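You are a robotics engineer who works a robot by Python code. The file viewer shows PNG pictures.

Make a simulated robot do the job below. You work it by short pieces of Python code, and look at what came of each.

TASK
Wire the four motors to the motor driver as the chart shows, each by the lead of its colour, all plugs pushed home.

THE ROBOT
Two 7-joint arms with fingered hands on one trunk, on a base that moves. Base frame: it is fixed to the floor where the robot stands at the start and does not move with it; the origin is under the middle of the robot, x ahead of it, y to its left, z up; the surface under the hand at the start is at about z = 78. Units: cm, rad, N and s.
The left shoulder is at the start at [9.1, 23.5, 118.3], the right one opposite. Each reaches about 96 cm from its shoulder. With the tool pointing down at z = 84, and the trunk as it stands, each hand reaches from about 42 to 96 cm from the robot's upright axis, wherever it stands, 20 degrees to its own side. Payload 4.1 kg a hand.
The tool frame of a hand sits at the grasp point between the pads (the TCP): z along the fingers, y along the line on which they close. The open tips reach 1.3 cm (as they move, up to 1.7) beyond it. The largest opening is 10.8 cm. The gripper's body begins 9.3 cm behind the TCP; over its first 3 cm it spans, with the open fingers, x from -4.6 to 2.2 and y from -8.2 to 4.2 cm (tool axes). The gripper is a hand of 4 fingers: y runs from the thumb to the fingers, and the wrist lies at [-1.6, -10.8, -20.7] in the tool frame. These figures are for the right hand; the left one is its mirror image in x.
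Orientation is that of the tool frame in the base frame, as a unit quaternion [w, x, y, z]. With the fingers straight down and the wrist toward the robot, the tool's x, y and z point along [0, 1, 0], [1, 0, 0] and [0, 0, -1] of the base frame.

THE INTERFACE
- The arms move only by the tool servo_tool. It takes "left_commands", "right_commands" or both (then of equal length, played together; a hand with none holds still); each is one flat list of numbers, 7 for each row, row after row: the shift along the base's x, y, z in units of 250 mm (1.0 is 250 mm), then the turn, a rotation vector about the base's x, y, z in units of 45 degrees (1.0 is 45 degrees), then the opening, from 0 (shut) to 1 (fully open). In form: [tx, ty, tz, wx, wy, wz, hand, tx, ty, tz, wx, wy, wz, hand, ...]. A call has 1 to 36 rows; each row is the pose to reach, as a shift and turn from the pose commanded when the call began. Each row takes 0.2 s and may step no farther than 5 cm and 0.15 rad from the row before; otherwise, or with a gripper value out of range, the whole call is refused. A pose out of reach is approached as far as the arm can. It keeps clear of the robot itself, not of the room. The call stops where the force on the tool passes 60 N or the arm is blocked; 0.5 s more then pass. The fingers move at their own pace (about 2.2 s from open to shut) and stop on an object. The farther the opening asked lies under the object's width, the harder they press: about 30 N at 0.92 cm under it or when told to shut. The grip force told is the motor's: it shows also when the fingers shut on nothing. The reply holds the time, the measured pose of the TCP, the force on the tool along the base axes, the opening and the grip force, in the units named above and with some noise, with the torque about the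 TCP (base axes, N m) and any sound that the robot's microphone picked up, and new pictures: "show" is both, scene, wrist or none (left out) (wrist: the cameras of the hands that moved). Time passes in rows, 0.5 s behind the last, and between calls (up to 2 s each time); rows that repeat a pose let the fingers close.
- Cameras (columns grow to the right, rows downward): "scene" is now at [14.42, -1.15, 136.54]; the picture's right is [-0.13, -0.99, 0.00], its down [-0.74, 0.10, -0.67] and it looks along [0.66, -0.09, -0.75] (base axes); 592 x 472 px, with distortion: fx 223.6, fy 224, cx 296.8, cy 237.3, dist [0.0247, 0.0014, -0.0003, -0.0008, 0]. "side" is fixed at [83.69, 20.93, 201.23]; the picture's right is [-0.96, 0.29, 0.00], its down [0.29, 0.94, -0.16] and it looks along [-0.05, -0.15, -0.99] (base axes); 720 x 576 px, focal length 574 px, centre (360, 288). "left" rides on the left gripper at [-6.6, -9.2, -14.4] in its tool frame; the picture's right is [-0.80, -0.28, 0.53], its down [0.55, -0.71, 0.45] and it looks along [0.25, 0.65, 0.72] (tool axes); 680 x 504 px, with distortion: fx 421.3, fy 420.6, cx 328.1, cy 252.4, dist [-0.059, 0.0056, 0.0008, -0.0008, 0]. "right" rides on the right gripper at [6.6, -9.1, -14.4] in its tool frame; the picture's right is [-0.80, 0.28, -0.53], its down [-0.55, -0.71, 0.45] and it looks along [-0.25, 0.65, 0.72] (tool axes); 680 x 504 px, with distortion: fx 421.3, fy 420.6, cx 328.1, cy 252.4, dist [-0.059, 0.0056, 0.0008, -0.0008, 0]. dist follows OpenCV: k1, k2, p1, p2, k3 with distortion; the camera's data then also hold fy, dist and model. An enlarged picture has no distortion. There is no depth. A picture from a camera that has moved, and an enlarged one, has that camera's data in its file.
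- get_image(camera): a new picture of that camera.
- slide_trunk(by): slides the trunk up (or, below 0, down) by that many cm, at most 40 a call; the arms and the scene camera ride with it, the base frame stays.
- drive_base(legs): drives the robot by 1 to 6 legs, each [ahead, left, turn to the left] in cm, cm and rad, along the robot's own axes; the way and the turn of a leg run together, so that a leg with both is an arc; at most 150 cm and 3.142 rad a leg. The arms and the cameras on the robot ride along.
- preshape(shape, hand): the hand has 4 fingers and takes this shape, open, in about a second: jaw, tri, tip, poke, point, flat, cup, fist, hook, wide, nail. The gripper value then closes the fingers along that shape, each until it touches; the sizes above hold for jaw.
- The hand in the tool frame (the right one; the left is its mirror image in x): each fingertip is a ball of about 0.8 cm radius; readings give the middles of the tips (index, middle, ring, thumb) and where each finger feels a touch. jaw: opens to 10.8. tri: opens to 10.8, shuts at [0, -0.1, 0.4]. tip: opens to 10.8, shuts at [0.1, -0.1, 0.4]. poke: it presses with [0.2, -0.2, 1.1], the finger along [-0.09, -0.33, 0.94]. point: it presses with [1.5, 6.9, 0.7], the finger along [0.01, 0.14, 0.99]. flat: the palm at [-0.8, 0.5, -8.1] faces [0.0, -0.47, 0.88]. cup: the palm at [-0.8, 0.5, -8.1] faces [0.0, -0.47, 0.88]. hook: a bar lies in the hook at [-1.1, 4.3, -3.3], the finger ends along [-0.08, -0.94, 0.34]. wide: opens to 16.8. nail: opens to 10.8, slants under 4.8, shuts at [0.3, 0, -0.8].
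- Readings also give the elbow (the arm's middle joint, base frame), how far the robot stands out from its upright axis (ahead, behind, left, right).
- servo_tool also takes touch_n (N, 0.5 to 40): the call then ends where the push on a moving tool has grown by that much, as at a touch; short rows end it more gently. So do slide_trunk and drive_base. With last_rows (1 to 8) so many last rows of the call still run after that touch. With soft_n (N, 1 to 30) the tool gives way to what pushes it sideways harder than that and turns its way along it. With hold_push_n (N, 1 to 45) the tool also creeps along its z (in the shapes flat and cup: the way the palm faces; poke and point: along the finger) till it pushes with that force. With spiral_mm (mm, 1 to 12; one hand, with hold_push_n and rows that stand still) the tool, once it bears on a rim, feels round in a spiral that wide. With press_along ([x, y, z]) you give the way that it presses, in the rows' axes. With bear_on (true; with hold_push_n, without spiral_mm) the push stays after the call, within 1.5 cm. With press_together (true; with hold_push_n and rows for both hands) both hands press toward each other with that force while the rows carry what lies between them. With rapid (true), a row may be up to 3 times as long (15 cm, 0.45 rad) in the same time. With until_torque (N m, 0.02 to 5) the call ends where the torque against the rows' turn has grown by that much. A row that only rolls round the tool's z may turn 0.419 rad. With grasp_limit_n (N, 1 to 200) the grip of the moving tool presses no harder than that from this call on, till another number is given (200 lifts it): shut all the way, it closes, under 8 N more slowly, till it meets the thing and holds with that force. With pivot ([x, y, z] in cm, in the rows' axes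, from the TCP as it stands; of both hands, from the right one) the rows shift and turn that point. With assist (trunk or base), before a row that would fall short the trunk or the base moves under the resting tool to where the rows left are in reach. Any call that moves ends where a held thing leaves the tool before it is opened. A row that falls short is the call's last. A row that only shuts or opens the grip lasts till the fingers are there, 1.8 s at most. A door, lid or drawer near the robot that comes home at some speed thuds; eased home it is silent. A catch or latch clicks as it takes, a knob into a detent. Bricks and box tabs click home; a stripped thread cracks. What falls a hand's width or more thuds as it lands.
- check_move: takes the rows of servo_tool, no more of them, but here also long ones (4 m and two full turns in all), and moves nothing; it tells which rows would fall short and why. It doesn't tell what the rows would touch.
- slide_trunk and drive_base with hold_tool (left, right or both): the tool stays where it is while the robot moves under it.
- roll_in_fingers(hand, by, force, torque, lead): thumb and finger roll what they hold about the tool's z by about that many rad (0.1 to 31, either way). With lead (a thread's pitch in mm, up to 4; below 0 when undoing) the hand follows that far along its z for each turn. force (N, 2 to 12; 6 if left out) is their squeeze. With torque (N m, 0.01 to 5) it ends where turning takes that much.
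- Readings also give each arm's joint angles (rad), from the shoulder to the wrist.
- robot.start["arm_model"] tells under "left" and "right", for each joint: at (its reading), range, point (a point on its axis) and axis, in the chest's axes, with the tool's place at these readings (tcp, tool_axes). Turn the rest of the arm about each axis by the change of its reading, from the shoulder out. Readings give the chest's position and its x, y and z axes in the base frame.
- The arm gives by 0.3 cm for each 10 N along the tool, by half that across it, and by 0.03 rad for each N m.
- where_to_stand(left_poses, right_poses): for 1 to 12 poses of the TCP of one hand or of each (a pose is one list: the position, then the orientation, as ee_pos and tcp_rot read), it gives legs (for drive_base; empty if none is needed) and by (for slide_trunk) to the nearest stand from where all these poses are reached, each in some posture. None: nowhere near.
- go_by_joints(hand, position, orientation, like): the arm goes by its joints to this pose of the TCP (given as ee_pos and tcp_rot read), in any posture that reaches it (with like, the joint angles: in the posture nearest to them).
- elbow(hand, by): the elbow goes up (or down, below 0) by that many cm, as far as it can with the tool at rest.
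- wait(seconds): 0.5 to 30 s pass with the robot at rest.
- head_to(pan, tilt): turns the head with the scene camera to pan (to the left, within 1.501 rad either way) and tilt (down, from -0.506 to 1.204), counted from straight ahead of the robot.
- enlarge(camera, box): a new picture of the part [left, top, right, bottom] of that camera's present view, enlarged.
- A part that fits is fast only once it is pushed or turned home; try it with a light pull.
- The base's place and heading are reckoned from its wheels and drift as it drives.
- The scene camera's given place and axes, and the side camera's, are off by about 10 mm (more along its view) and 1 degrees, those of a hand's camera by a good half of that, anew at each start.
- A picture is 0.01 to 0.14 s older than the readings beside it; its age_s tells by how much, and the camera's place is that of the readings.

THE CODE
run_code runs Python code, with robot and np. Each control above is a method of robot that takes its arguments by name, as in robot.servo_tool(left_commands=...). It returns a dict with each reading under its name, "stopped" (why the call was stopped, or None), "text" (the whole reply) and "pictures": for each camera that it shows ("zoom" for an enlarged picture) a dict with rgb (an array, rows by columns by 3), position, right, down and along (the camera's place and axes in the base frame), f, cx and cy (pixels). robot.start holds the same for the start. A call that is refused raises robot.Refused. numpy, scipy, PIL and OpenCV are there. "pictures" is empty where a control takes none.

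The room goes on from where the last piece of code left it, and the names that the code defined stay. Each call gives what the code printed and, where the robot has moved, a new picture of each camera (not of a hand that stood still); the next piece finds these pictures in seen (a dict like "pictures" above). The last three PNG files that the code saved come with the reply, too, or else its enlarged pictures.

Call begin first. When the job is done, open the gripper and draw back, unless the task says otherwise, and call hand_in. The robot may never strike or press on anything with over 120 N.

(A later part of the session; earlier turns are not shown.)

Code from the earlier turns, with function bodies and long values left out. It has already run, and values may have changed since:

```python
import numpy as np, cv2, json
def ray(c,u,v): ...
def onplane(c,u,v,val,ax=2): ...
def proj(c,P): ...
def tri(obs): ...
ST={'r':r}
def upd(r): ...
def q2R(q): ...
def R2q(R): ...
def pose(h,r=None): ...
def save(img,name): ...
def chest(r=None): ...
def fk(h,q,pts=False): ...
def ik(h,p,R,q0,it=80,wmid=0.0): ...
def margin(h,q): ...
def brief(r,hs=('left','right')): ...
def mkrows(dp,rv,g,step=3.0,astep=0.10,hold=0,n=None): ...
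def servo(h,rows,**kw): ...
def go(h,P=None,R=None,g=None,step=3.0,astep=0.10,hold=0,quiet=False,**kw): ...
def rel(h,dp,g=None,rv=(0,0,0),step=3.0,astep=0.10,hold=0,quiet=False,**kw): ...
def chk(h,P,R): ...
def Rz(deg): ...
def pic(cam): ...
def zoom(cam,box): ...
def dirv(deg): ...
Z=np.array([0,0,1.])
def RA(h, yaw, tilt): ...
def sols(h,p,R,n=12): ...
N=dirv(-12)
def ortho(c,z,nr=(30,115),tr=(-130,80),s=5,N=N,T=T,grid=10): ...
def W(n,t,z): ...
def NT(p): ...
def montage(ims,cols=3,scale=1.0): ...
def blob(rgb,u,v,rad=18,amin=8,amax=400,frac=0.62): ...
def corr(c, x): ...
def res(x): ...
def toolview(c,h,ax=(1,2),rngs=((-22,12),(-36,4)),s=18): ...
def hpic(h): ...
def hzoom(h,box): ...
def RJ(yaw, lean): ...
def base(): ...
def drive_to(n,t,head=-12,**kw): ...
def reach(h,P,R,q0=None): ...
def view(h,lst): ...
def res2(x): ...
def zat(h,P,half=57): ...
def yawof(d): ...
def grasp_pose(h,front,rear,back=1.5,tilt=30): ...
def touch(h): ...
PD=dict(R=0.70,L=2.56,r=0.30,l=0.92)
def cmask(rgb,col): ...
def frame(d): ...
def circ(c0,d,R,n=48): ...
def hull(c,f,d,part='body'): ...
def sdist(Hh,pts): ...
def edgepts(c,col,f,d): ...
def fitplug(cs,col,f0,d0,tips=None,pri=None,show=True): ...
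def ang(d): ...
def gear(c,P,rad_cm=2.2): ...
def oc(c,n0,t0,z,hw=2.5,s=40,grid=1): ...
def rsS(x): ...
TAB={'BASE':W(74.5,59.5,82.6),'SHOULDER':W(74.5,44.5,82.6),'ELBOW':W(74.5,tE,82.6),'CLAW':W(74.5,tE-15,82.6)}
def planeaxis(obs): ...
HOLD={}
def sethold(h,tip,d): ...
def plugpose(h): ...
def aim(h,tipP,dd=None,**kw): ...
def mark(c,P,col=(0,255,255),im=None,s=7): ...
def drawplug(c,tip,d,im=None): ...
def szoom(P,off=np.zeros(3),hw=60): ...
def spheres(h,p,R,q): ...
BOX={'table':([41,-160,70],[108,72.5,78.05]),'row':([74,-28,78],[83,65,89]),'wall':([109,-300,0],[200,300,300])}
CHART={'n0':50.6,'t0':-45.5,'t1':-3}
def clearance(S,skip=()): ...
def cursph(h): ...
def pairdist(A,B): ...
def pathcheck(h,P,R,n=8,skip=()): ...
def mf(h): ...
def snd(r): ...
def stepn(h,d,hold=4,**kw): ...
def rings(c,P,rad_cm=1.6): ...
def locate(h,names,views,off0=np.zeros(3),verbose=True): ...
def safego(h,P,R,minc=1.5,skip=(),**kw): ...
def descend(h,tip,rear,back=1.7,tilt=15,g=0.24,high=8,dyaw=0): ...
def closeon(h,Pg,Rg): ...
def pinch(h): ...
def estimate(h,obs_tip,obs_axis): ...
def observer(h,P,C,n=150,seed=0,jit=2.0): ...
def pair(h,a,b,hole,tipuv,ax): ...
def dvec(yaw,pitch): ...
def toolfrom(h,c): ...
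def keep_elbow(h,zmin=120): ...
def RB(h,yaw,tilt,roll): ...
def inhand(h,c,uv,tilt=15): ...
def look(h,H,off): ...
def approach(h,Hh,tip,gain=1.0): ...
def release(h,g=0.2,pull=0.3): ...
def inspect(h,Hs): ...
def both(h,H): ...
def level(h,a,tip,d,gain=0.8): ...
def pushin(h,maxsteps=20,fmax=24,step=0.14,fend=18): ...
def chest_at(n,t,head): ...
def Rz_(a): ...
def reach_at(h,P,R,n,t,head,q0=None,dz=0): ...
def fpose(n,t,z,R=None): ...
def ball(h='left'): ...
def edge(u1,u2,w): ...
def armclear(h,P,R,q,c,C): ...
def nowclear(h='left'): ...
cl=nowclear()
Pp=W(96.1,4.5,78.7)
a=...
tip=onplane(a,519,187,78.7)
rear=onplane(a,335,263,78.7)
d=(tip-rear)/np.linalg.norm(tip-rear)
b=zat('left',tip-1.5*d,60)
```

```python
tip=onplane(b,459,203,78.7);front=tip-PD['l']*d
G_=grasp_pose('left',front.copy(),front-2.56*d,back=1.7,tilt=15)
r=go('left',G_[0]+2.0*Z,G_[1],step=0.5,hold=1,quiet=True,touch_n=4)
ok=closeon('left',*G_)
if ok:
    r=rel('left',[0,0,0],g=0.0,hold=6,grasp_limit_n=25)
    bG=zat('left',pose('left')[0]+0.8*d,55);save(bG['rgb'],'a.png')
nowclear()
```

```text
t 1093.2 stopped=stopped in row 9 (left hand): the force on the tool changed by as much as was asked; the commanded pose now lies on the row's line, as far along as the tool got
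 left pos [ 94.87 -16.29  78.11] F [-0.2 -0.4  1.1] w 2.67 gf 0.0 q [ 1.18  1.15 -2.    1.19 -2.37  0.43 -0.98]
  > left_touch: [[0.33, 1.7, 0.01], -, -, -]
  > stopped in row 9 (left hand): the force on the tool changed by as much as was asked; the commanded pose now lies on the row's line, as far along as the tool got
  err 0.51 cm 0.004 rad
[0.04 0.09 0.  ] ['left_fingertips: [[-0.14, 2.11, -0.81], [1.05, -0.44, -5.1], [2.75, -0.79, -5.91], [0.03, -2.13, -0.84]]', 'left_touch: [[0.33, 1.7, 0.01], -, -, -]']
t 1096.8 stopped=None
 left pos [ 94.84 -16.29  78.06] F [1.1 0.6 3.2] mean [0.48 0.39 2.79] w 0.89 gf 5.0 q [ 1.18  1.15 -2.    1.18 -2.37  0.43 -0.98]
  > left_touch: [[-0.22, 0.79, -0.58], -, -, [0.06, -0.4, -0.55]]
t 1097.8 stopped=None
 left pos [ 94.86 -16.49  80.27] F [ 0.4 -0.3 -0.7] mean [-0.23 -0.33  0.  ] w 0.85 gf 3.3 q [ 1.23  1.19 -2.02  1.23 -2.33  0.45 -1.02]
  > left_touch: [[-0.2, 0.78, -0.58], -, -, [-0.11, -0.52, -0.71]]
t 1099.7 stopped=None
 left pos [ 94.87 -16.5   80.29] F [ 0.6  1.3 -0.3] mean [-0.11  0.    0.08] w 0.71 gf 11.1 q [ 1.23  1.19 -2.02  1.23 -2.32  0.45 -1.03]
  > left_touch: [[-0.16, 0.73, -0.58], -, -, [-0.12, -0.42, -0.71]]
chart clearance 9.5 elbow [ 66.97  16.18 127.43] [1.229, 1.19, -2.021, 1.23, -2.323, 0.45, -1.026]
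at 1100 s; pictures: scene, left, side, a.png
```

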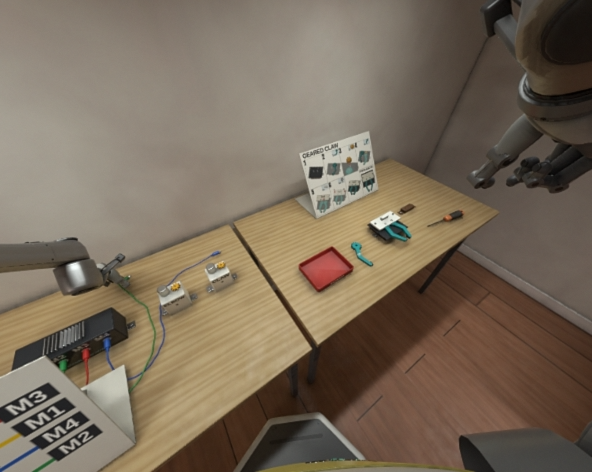

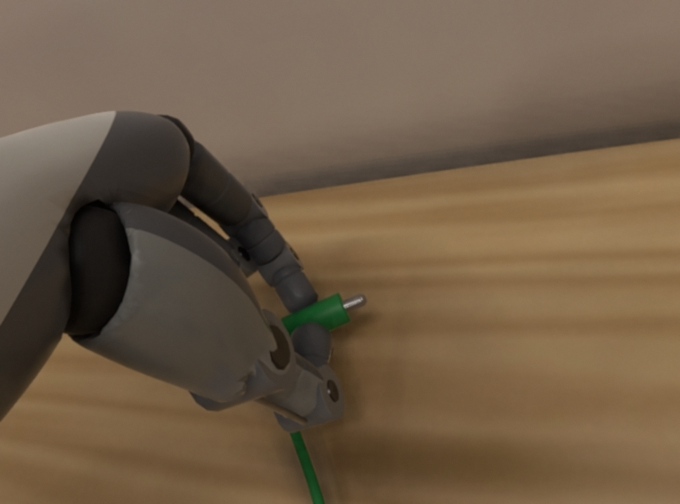

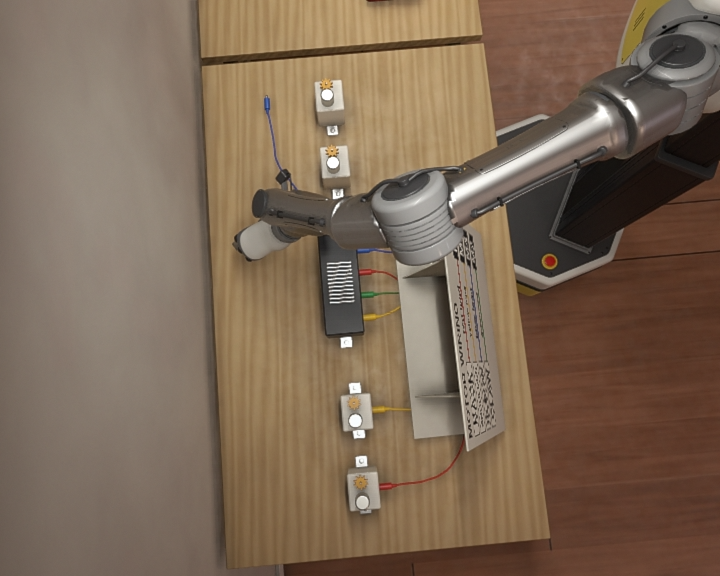

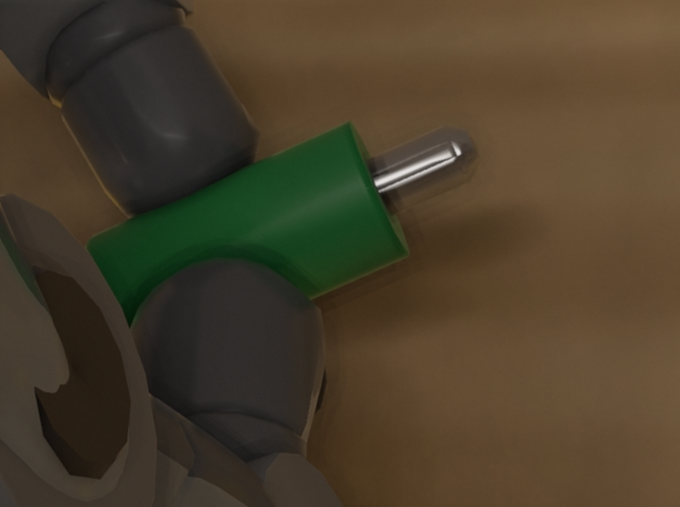

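```python
HOLD['left']=inhand('left',bG,(476,148))
OFF=W(0.45,-2.3,0)
CHART.update(n0=45.5,t0=6.5,t1=51.5);BOX['chart9']=([46,6.5,78],[67,51.5,81]);BOX['charttop']=([58,6.5,100],[62,51.5,106.5])
BOX['row2']=([74,3.5,78],[83.6,28.9,86]);BOX['row3']=([74,-29.5,78],[82,-5,89])
print(reach('left',W(72,-24.7,82),RA('left',-12,15)))
r=safego('left',W(93,2,88),None,step=1.2,quiet=True,touch_n=4,minc=0.5)
r=safego('left',W(86,0,95),RA('left',-65,15),step=1.2,astep=0.05,quiet=True,touch_n=4);nowclear()
r=safego('left',W(75,-6,99),RA('left',-40,15),step=1.2,astep=0.05,hold=3,touch_n=4);nowclear()
r=upd(robot.head_to(pan=0.35,tilt=0.8))
```

```text
tip in tool [-2.66 -0.13  0.03] pinch [-0.14  0.15 -0.65] dist 2.62 d [-0.96 -0.11  0.26]
e 0.000 q [ 1.41  0.49 -1.94  1.28 -1.68  1.53  0.14] m 0.47 elbow [ 67.36 -10.74 123.53]
chart clearance 9.8 elbow [ 62.72  22.14 137.3 ] [1.529, 1.47, -1.972, 1.868, -2.279, 1.021, -0.843]
t 1114.4 stopped=None
 left pos [ 72.29 -21.73  98.82] F [ 0.5 -0.3  0.2] mean [-0.03 -0.28 -0.33] w 0.72 gf 11.2 q [ 1.58  1.26 -1.86  2.09 -2.05  1.57 -0.25]
  > left_touch: [[-0.25, 0.67, -0.74], -, -, [-0.05, -0.47, -0.76]]
  err 0.37 cm 0.009 rad
chart clearance 11.0 elbow [ 66.46  14.63 137.57] [1.578, 1.264, -1.862, 2.087, -2.051, 1.574, -0.248]
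at 1116 s; pictures: scene, left, side
```

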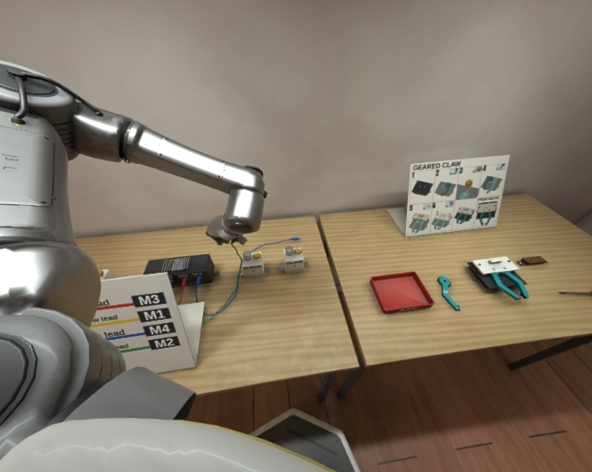

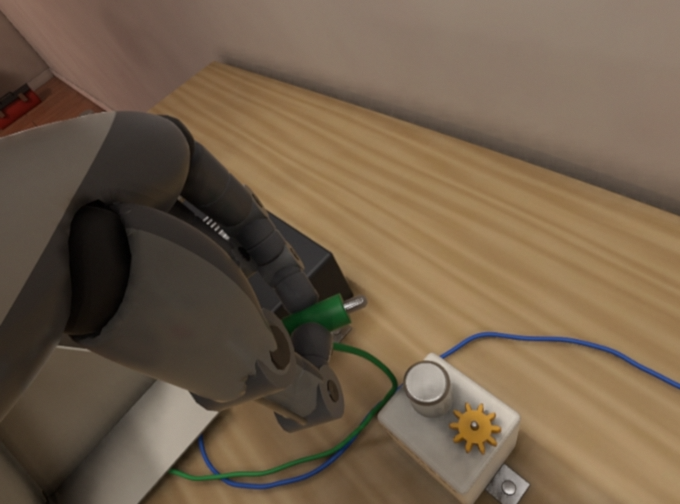

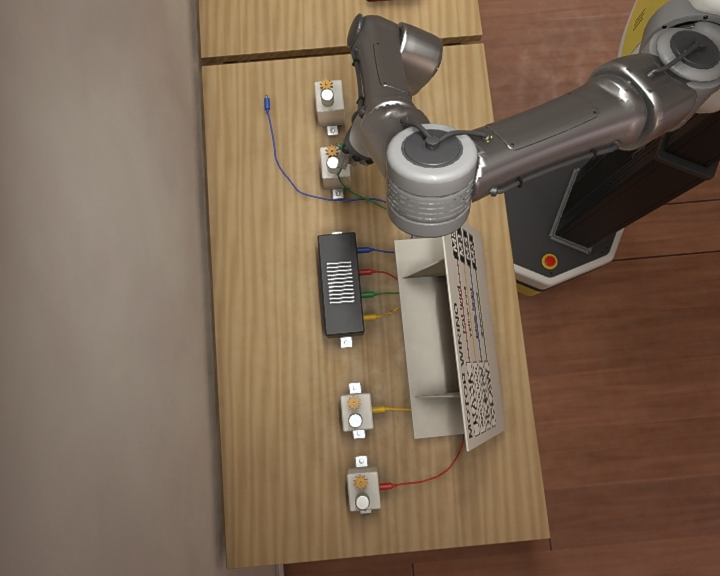

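```python
r=safego('left',W(61,-9,98),RA('left',-12,15),step=1.2,astep=0.05,hold=3,touch_n=4,quiet=True);nowclear()
i1=zoom('scene',[150,200,350,360])['rgb']
r=safego('left',W(59,-20,92),None,step=1.0,hold=4,touch_n=3);nowclear()
DV=[hpic('left')]
i2=zoom('scene',[150,200,350,360])['rgb'];save(montage([i1,i2],2),'a.png')
```

```text
chart clearance 10.1 elbow [ 69.4    4.3  134.23] [1.546, 0.972, -1.843, 2.185, -1.662, 1.735, 0.531]
t 1129.7 stopped=None
 left pos [ 53.48 -31.81  91.81] F [-0.7  0.6 -0.8] mean [ 0.15 -0.07 -0.19] w 0.71 gf 10.8 q [ 1.47  0.63 -1.8   1.89 -1.64  1.74  0.58]
  > left_touch: [[-0.2, 0.66, -0.68], -, -, [-0.05, -0.49, -0.67]]
  err 0.20 cm 0.000 rad
chart clearance 17.9 elbow [ 68.91  -7.09 127.8 ] [1.466, 0.634, -1.798, 1.89, -1.637, 1.737, 0.581]
at 1130 s; pictures: scene, left, side, a.png
```

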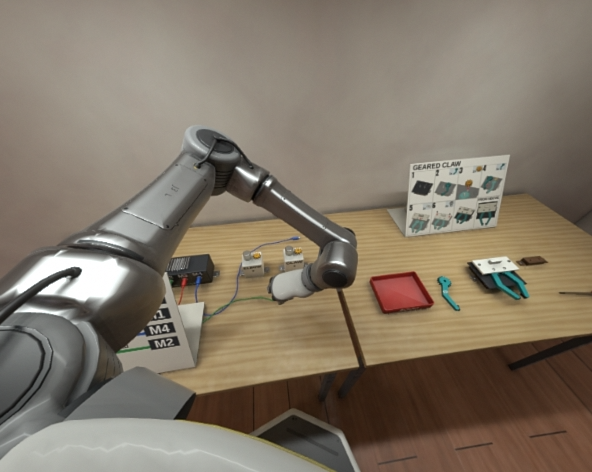

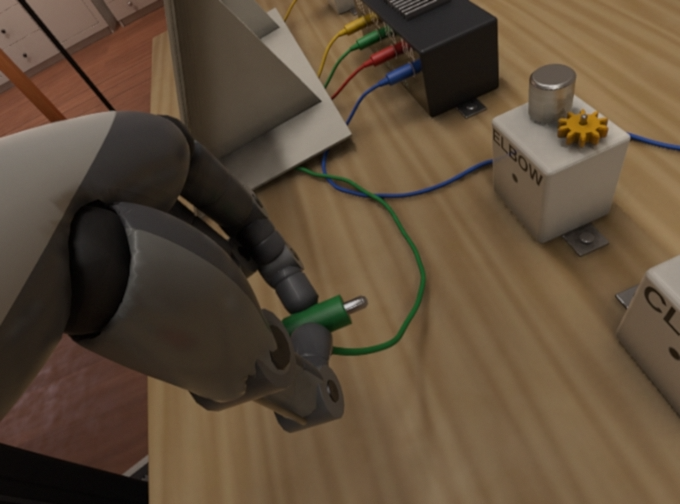

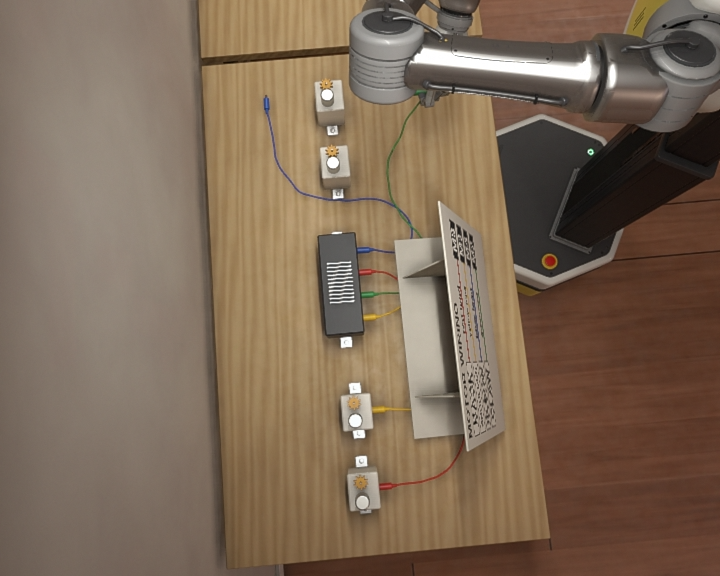

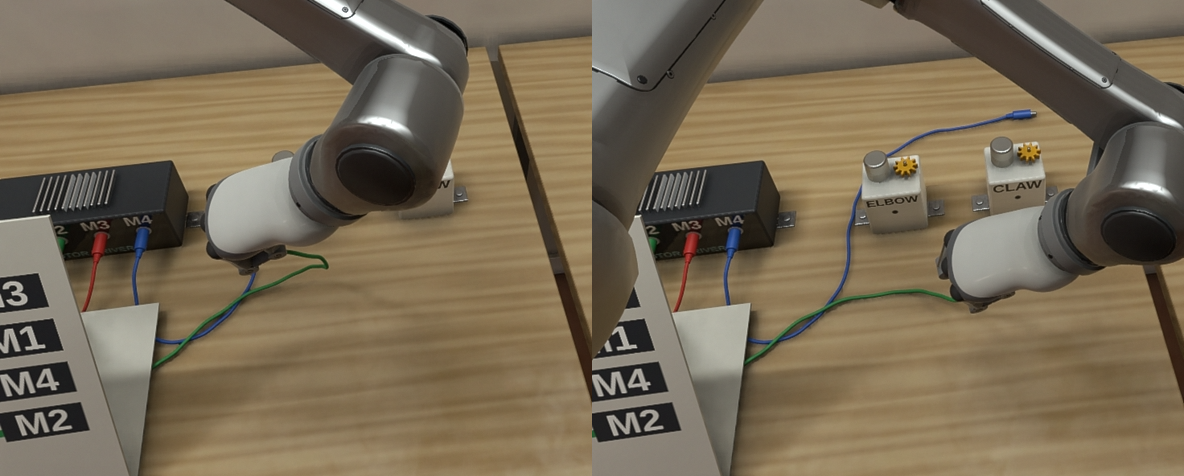

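```python
for P in [(61,-25,88),(63,-27,85.5),(65,-23,85)]:
    r=safego('left',W(*P),None,step=1.0,hold=4,touch_n=3,quiet=True);DV.append(hpic('left'));print(mf('left'))
loc,obs=locate('left',['CLAW','ELBOW'],DV,OFF)
save(montage([mark(c,list(loc.values())) for c in DV],2),'a.png')
```

```text
[ 0.26 -0.22  0.06]
[-0.12 -0.25  0.07]
[-0.07 -0.22  0.21]
CLAW [ 74.48 -24.74  83.14] off [-0.02 -2.34  0.54] [0.08 0.05 0.07]
ELBOW [74.88 -9.53 82.71] off [ 0.38 -2.13  0.11] [0.04 0.08 0.03 0.02]
at 1139 s; pictures: scene, left, side, a.png
```

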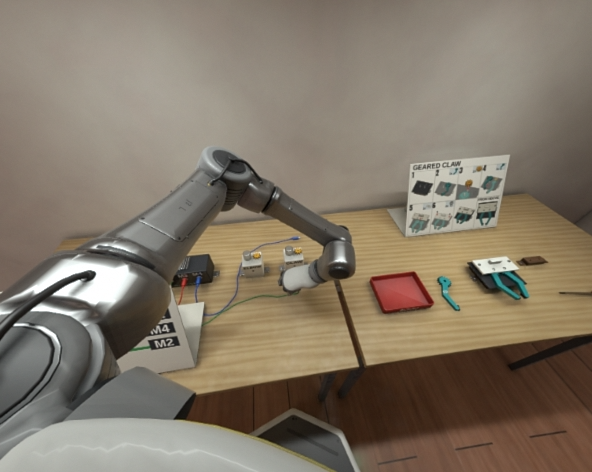

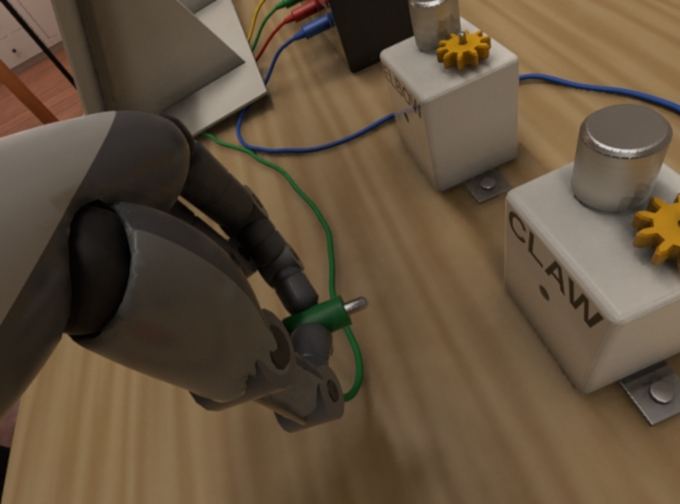

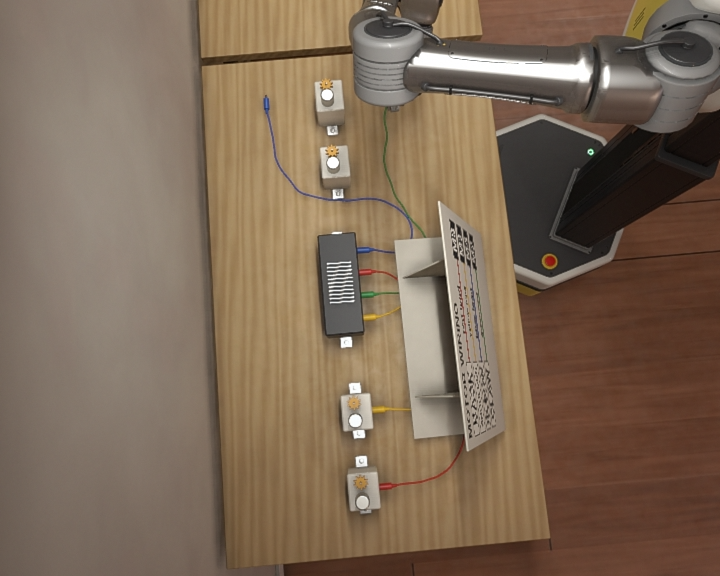

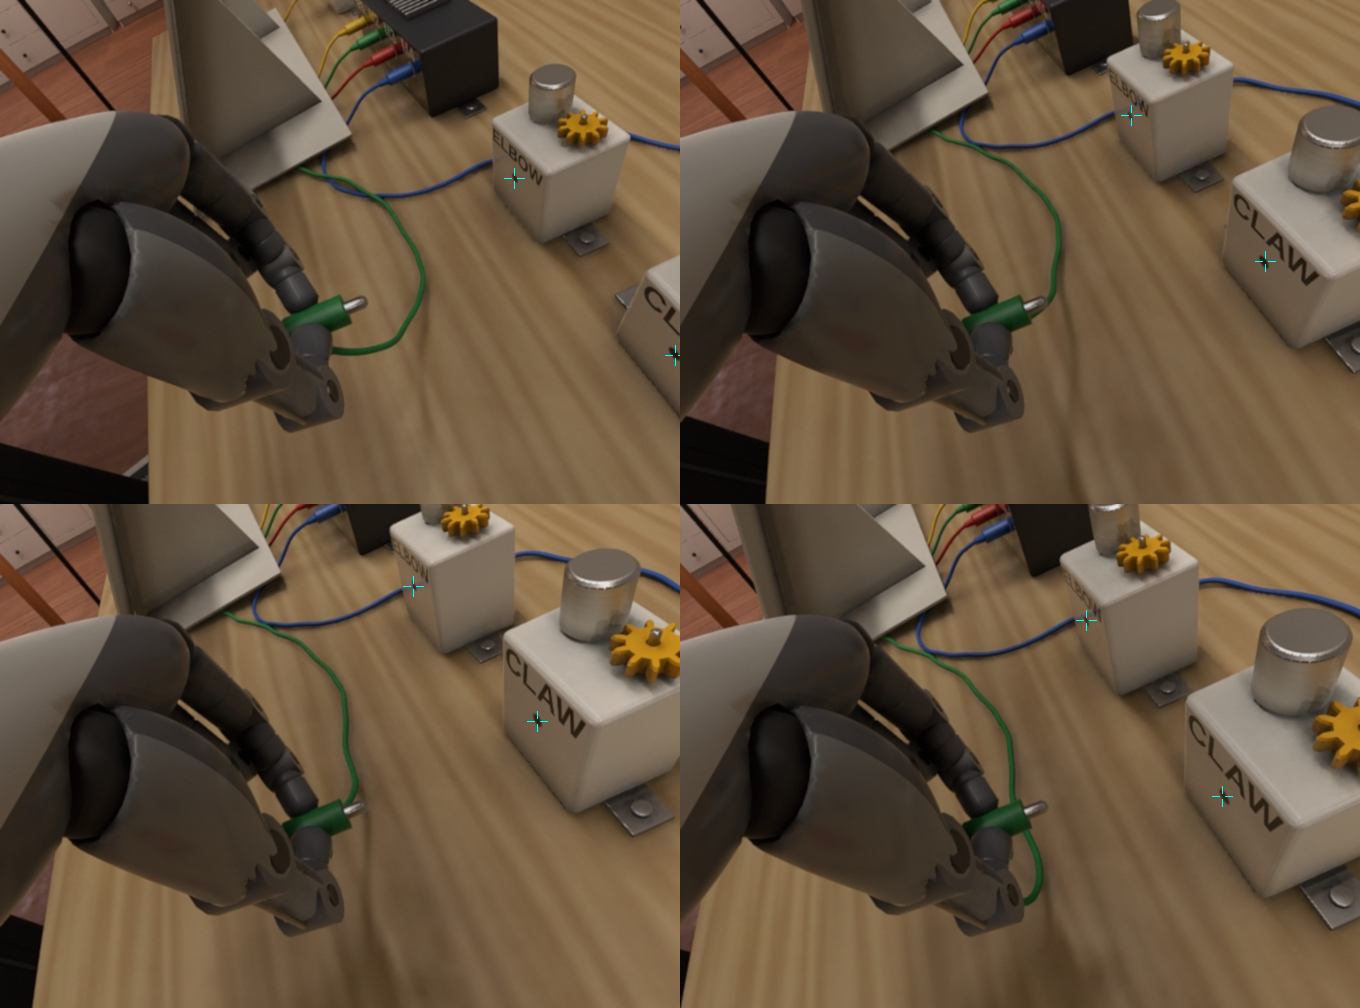

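```python
r=drive_to(10,-24,-14,hold_tool='left');brief(r,('left',));nowclear()
DV=[]
for P in [(63,-27,86),(62,-22,87),(65,-24,84.5)]:
    r=safego('left',W(*P),RA('left',-12,15),step=1.0,hold=4,touch_n=3,quiet=True);DV.append(hpic('left'))
loc,obs=locate('left',['CLAW','ELBOW'],DV,OFF)
Hs=np.array([onplane(o[0],o[1],o[2],82.65) for o in obs['CLAW']]);print([NT(x) for x in Hs])
H=Hs.mean(0);OFF=H-TAB['CLAW'];print(NT(H),NT(OFF))
r=aim('left',H-4.5*N,N,step=0.7,astep=0.03,hold=3,touch_n=4)
a,b=look('left',H,OFF)
```

```text
base [  9.92 -23.75   0.  ] -14.2666490987575 None
t 1146.6 stopped=None
 left pos [ 58.86 -36.05  85.  ] F [-0.7  0.5  0.1] w 0.76 gf 11.1 q [ 1.49  0.23 -1.84  1.35 -1.83  1.64  0.05]
  > left_touch: [[-0.2, 0.67, -0.7], -, -, [-0.16, -0.48, -0.73]]
chart clearance 15.5 elbow [ 57.65  -6.86 124.04] [1.494, 0.232, -1.84, 1.354, -1.826, 1.639, 0.051]
CLAW [ 74.71 -24.53  82.56] off [ 0.21 -2.13 -0.04] [0.05 0.04 0.08]
ELBOW [74.91 -9.48 82.55] off [ 0.41 -2.08 -0.05] [0.11 0.02 0.13]
[array([ 74.63, -24.63,  82.65]), array([ 74.66, -24.6 ,  82.65]), array([ 74.72, -24.48,  82.65])]
[ 74.67 -24.57  82.65] [ 0.17 -2.17  0.05]
t 1158.8 stopped=None
 left pos [ 60.88 -38.46  82.02] F [ 0.1 -0.2 -0.4] mean [ 0.05 -0.14  0.06] w 0.69 gf 11.1 q [ 1.44  0.14 -1.83  1.1  -1.8   1.63 -0.01]
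  > left_touch: [[-0.2, 0.71, -0.56], -, -, [-0.07, -0.44, -0.5]]
  err 0.25 cm 0.003 rad
model tip-hole [-4.45 -0.08  0.11] (yaw -12.1 pitch -0.2)
at 1159 s; pictures: scene, right, left, side, a.png
```

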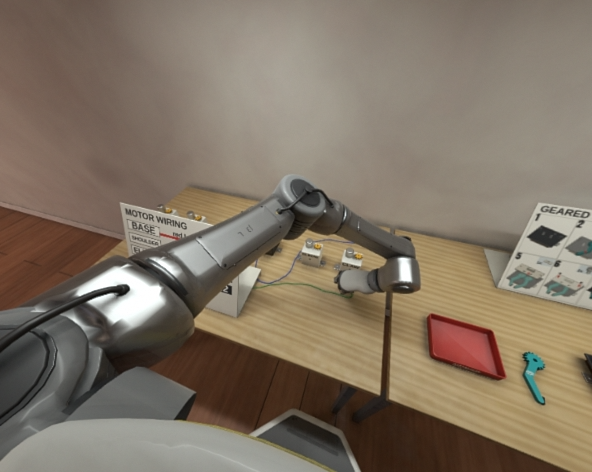

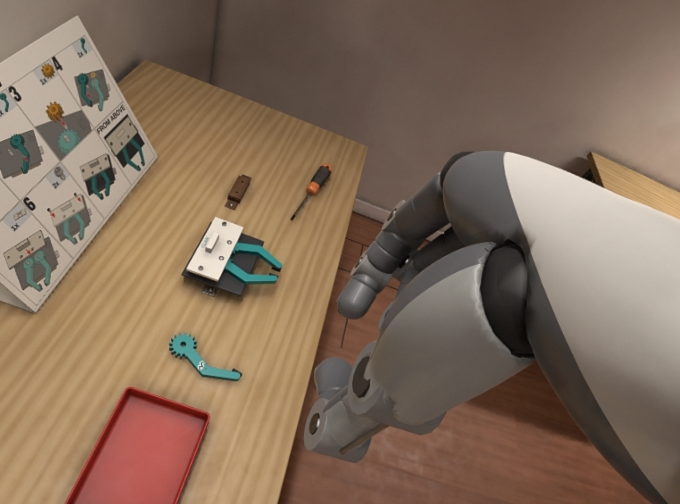

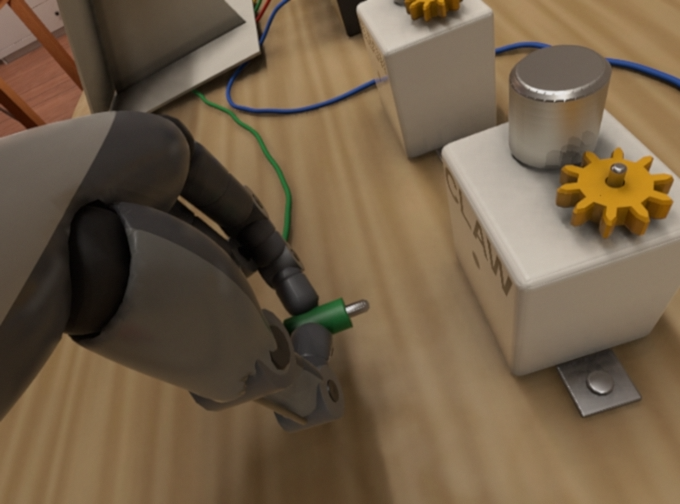

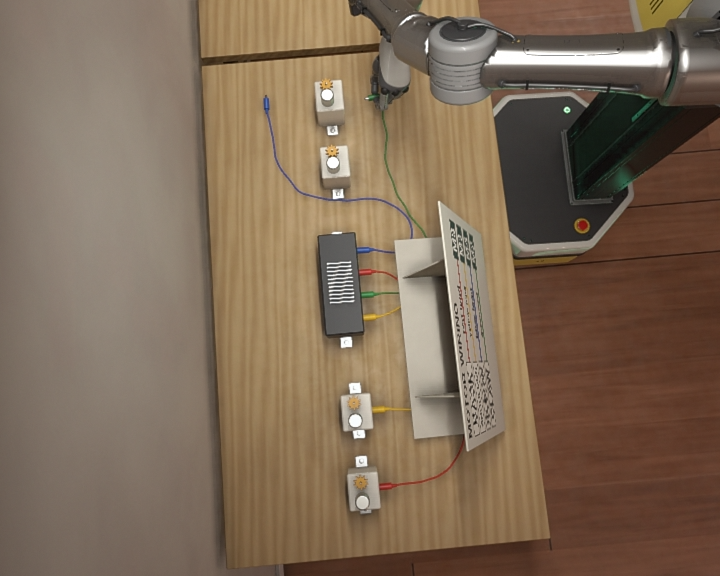

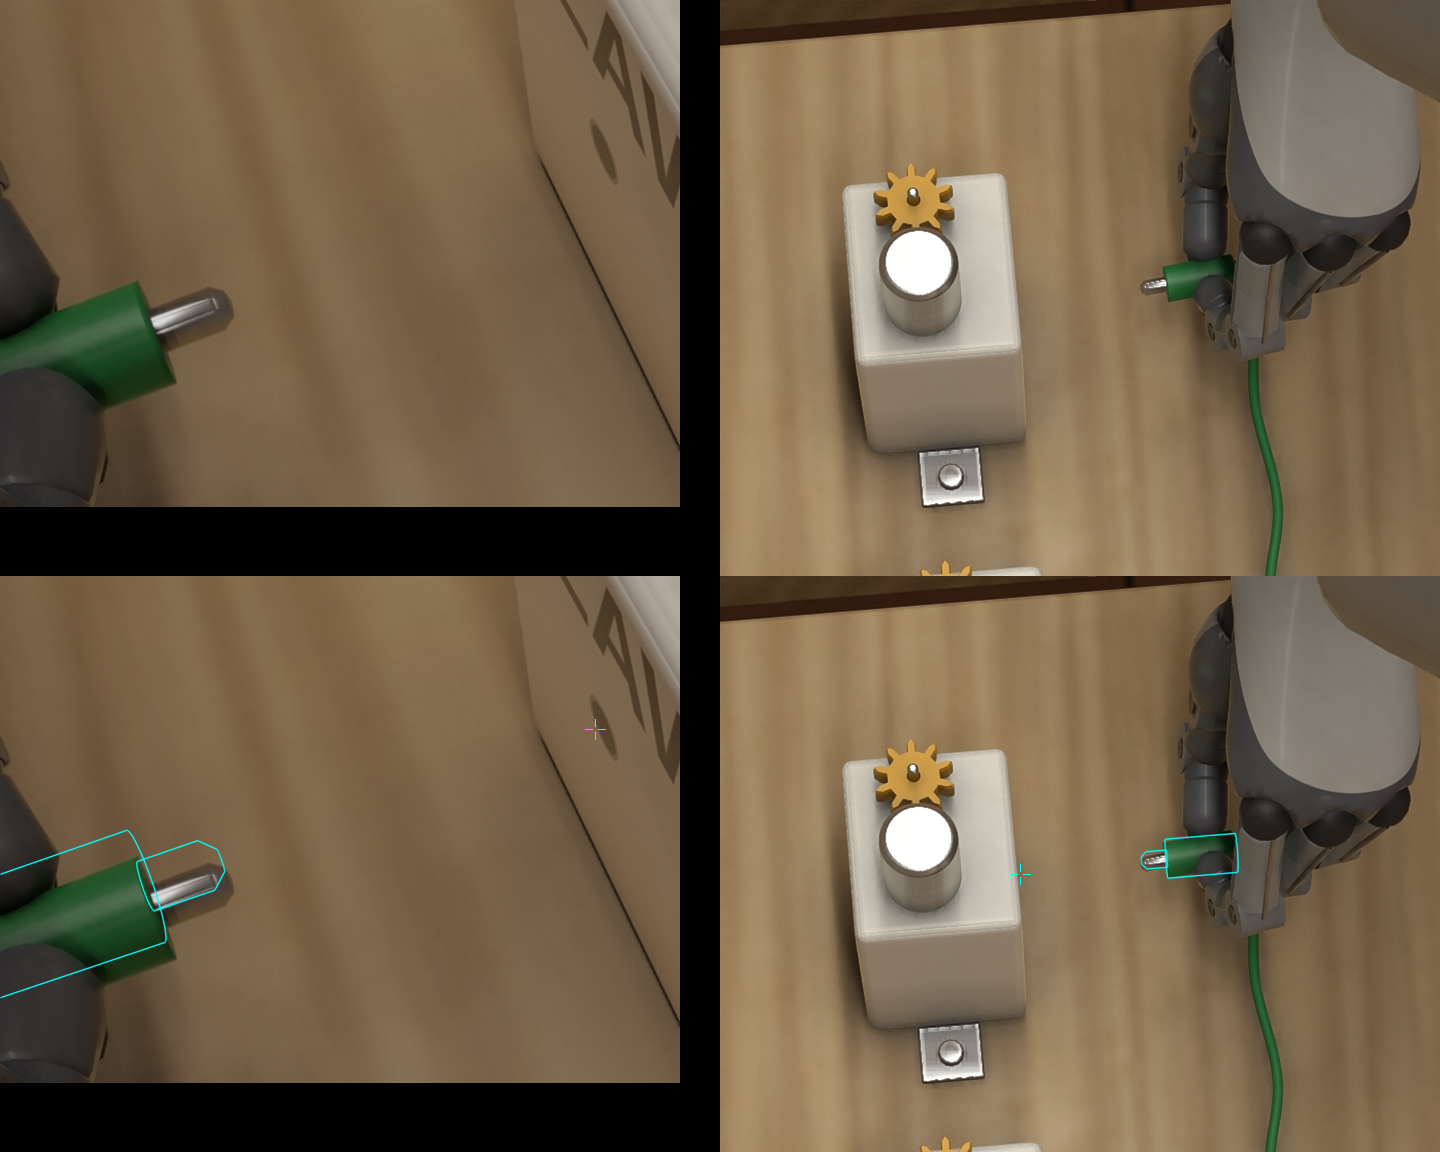

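```python
Hh,tip,d=pair('left',a,b,[(603,151),(297,300)],[(232,305),(421,288)],[((232,305),(50,368)),((421,288),(510,277))])
save(montage([cv2.resize(b['rgb'][230:340,400:540],None,fx=5,fy=5,interpolation=cv2.INTER_CUBIC)],1),'a.png')
```

```text
hole [ 74.79 -24.53  82.58] [0.01 0.01] tip [ 70.23 -24.72  82.35] [0.01 0.01] tip-hole [-4.56 -0.19 -0.23] tool [-2.69 -0.05  0.37] (yaw -10.6 pitch -2.1)
pinch [-0.18  0.02 -0.54] dist 2.67 (yaw -7.2 pitch -5.1)
at 1159 s; pictures: a.png
```

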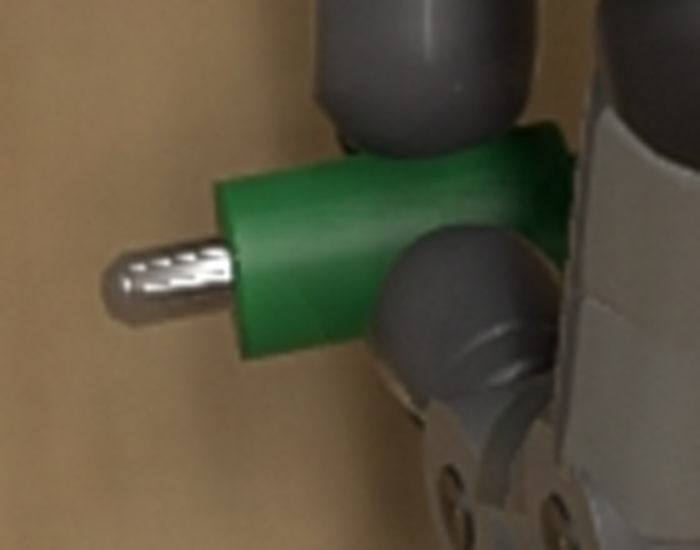

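```python
Hh,tip,d=pair('left',a,b,[(603,151),(297,300)],[(232,305),(421,288)],[((232,305),(50,368)),((421,288),(510,272.5))])
p,R=toolfrom('left',a);HOLD['left']=(R.T@(tip-p),R.T@d);H=Hh
r=aim('left',H-3.0*N,N,step=0.5,astep=0.03,hold=3,touch_n=4)
a,b=look('left',H,OFF)
```

```text
hole [ 74.79 -24.53  82.58] [0.01 0.01] tip [ 70.23 -24.72  82.35] [0.01 0.01] tip-hole [-4.56 -0.19 -0.23] tool [-2.69 -0.05  0.37] (yaw -8.9 pitch -4.8)
pinch [-0.18  0.02 -0.54] dist 2.67 (yaw -7.2 pitch -5.1)
t 1162.0 stopped=None
 left pos [ 62.51 -38.16  82.03] F [0.6 0.1 0.6] mean [0.11 0.12 0.21] w 0.72 gf 11.2 q [ 1.45  0.15 -1.86  1.14 -1.87  1.59  0.02]
  > left_touch: [[-0.2, 0.62, -0.6], -, -, [-0.11, -0.5, -0.35]]
  err 0.23 cm 0.004 rad
model tip-hole [-3.04  0.22  0.04] (yaw -11.8 pitch 0.1)
at 1162 s; pictures: scene, left, side, a.png
```

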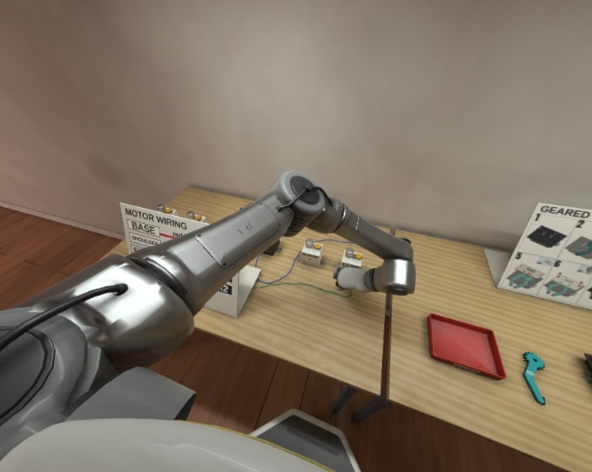

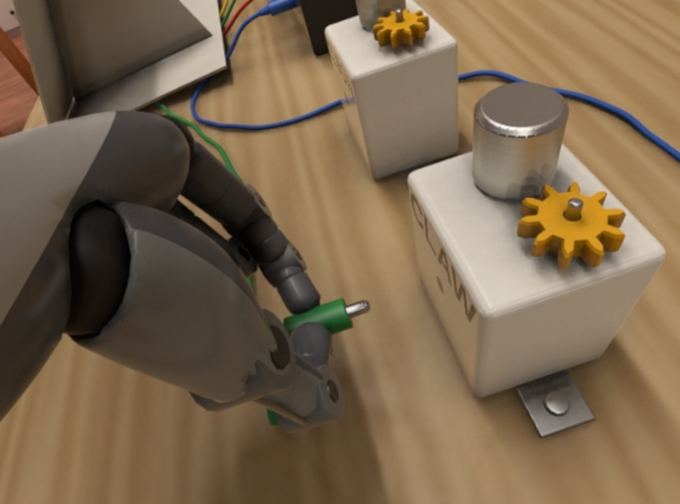

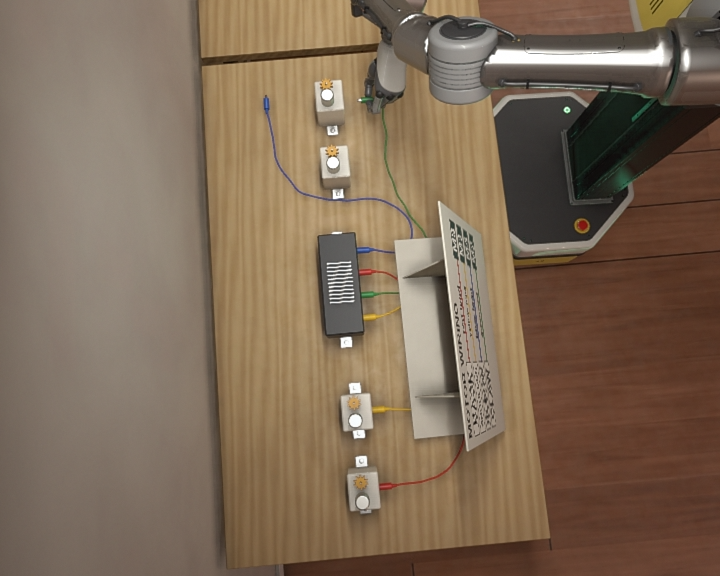

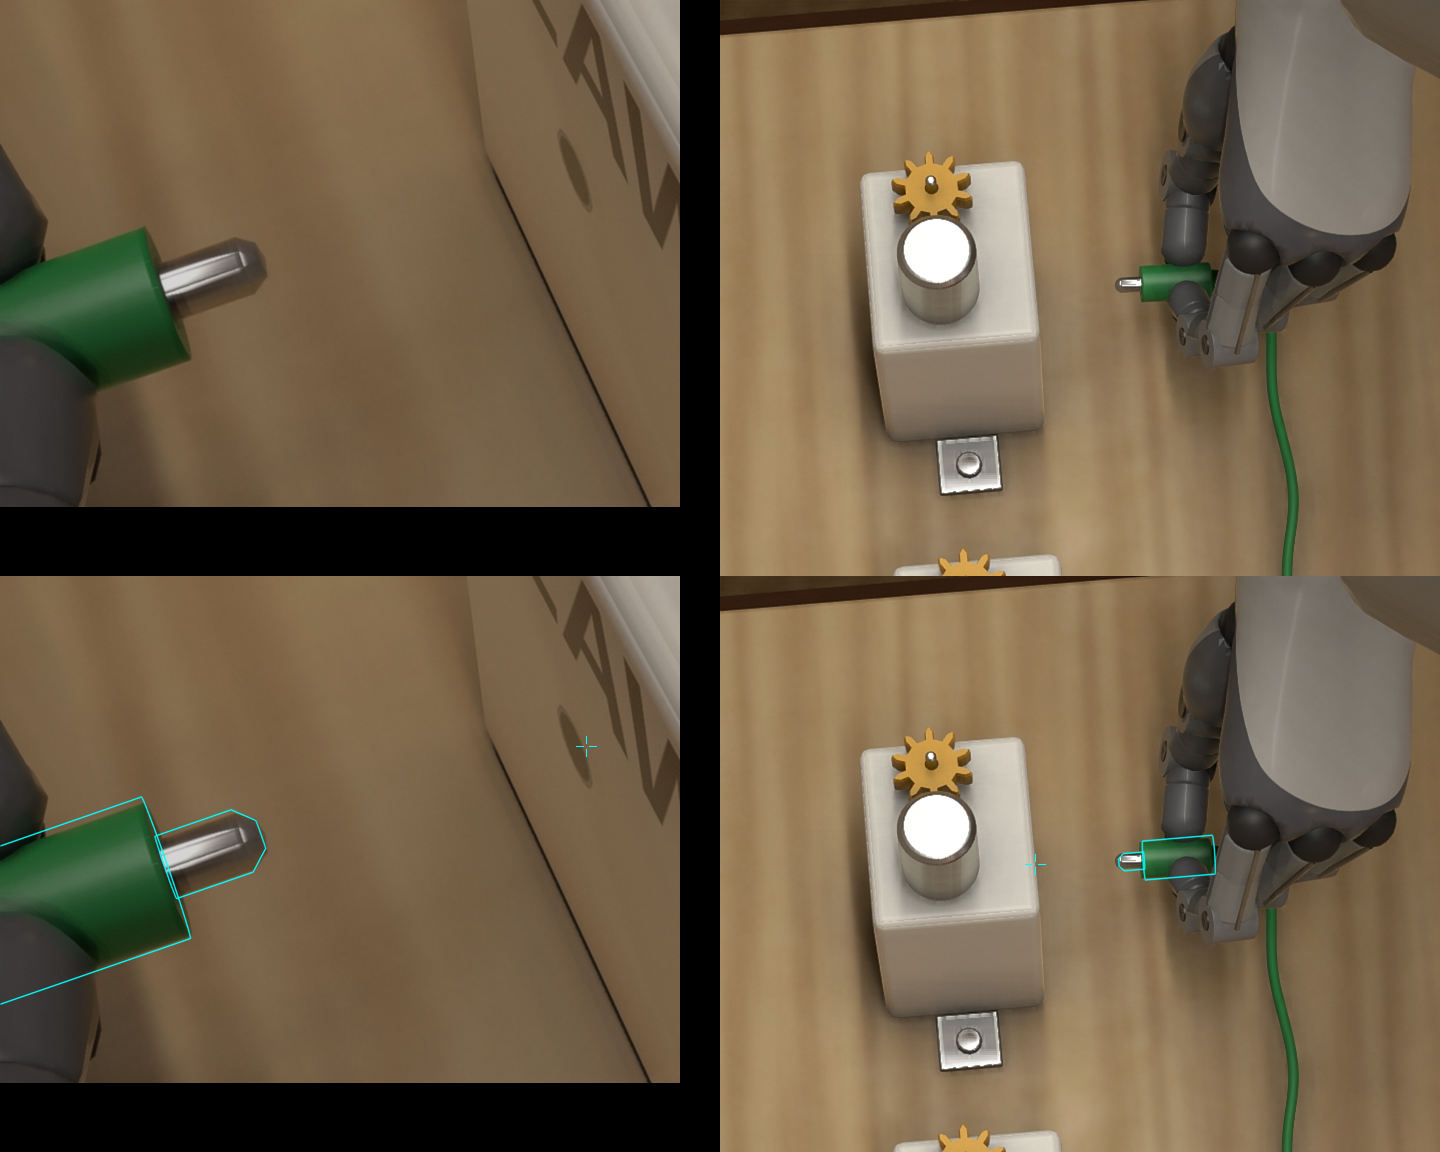

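```python
Hh,tip,d=pair('left',a,b,[(575,171),(315,288.5)],[(265,262),(395,286)],[((265,262),(50,335)),((395,286),(490,280))])
r=approach('left',Hh,tip)
print(NT(pose('left')[0]))
a,b=look('left',H,OFF);print(mf('left'))
```

```text
hole [ 74.76 -24.5   82.57] [0.05 0.05] tip [ 71.83 -24.35  82.58] [0.05 0.05] tip-hole [-2.93  0.15  0.01] tool [-2.77 -0.17  0.39] (yaw -12.7 pitch 0.9)
pinch [-0.14  0.05 -0.46] dist 2.78 (yaw -13.5 pitch 1.5)
t 1164.8 stopped=None
 left pos [ 64.96 -38.77  82.21] F [ 1.   0.5 -0.3] mean [0.19 0.18 0.01] w 0.73 gf 10.8 q [ 1.45  0.14 -1.86  1.05 -1.87  1.57 -0.05]
  > left_touch: [[-0.21, 0.54, -0.51], -, -, [-0.02, -0.47, -0.44]]
t 1167.3 stopped=stopped in row 10 (left hand): the force on the tool changed by as much as was asked; the commanded pose now lies on the row's line, as far along as the tool got
 left pos [ 65.68 -39.03  82.17] F [ 0.4  0.2 -0.4] w 0.61 gf 16.4 q [ 1.45  0.13 -1.85  1.02 -1.87  1.56 -0.08]
  > left_touch: [[-0.25, 0.63, -0.44], -, -, [-0.11, -0.53, -0.42]]
  > stopped in row 10 (left hand): the force on the tool changed by as much as was asked; the commanded pose now lies on the row's line, as far along as the tool got
[ 72.36 -24.52  82.17]
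model tip-hole [0.17 0.16 0.07] (yaw -11.9 pitch 0.0)
[ 0.83 -0.69 -0.05]
at 1168 s; pictures: scene, left, side, a.png
```

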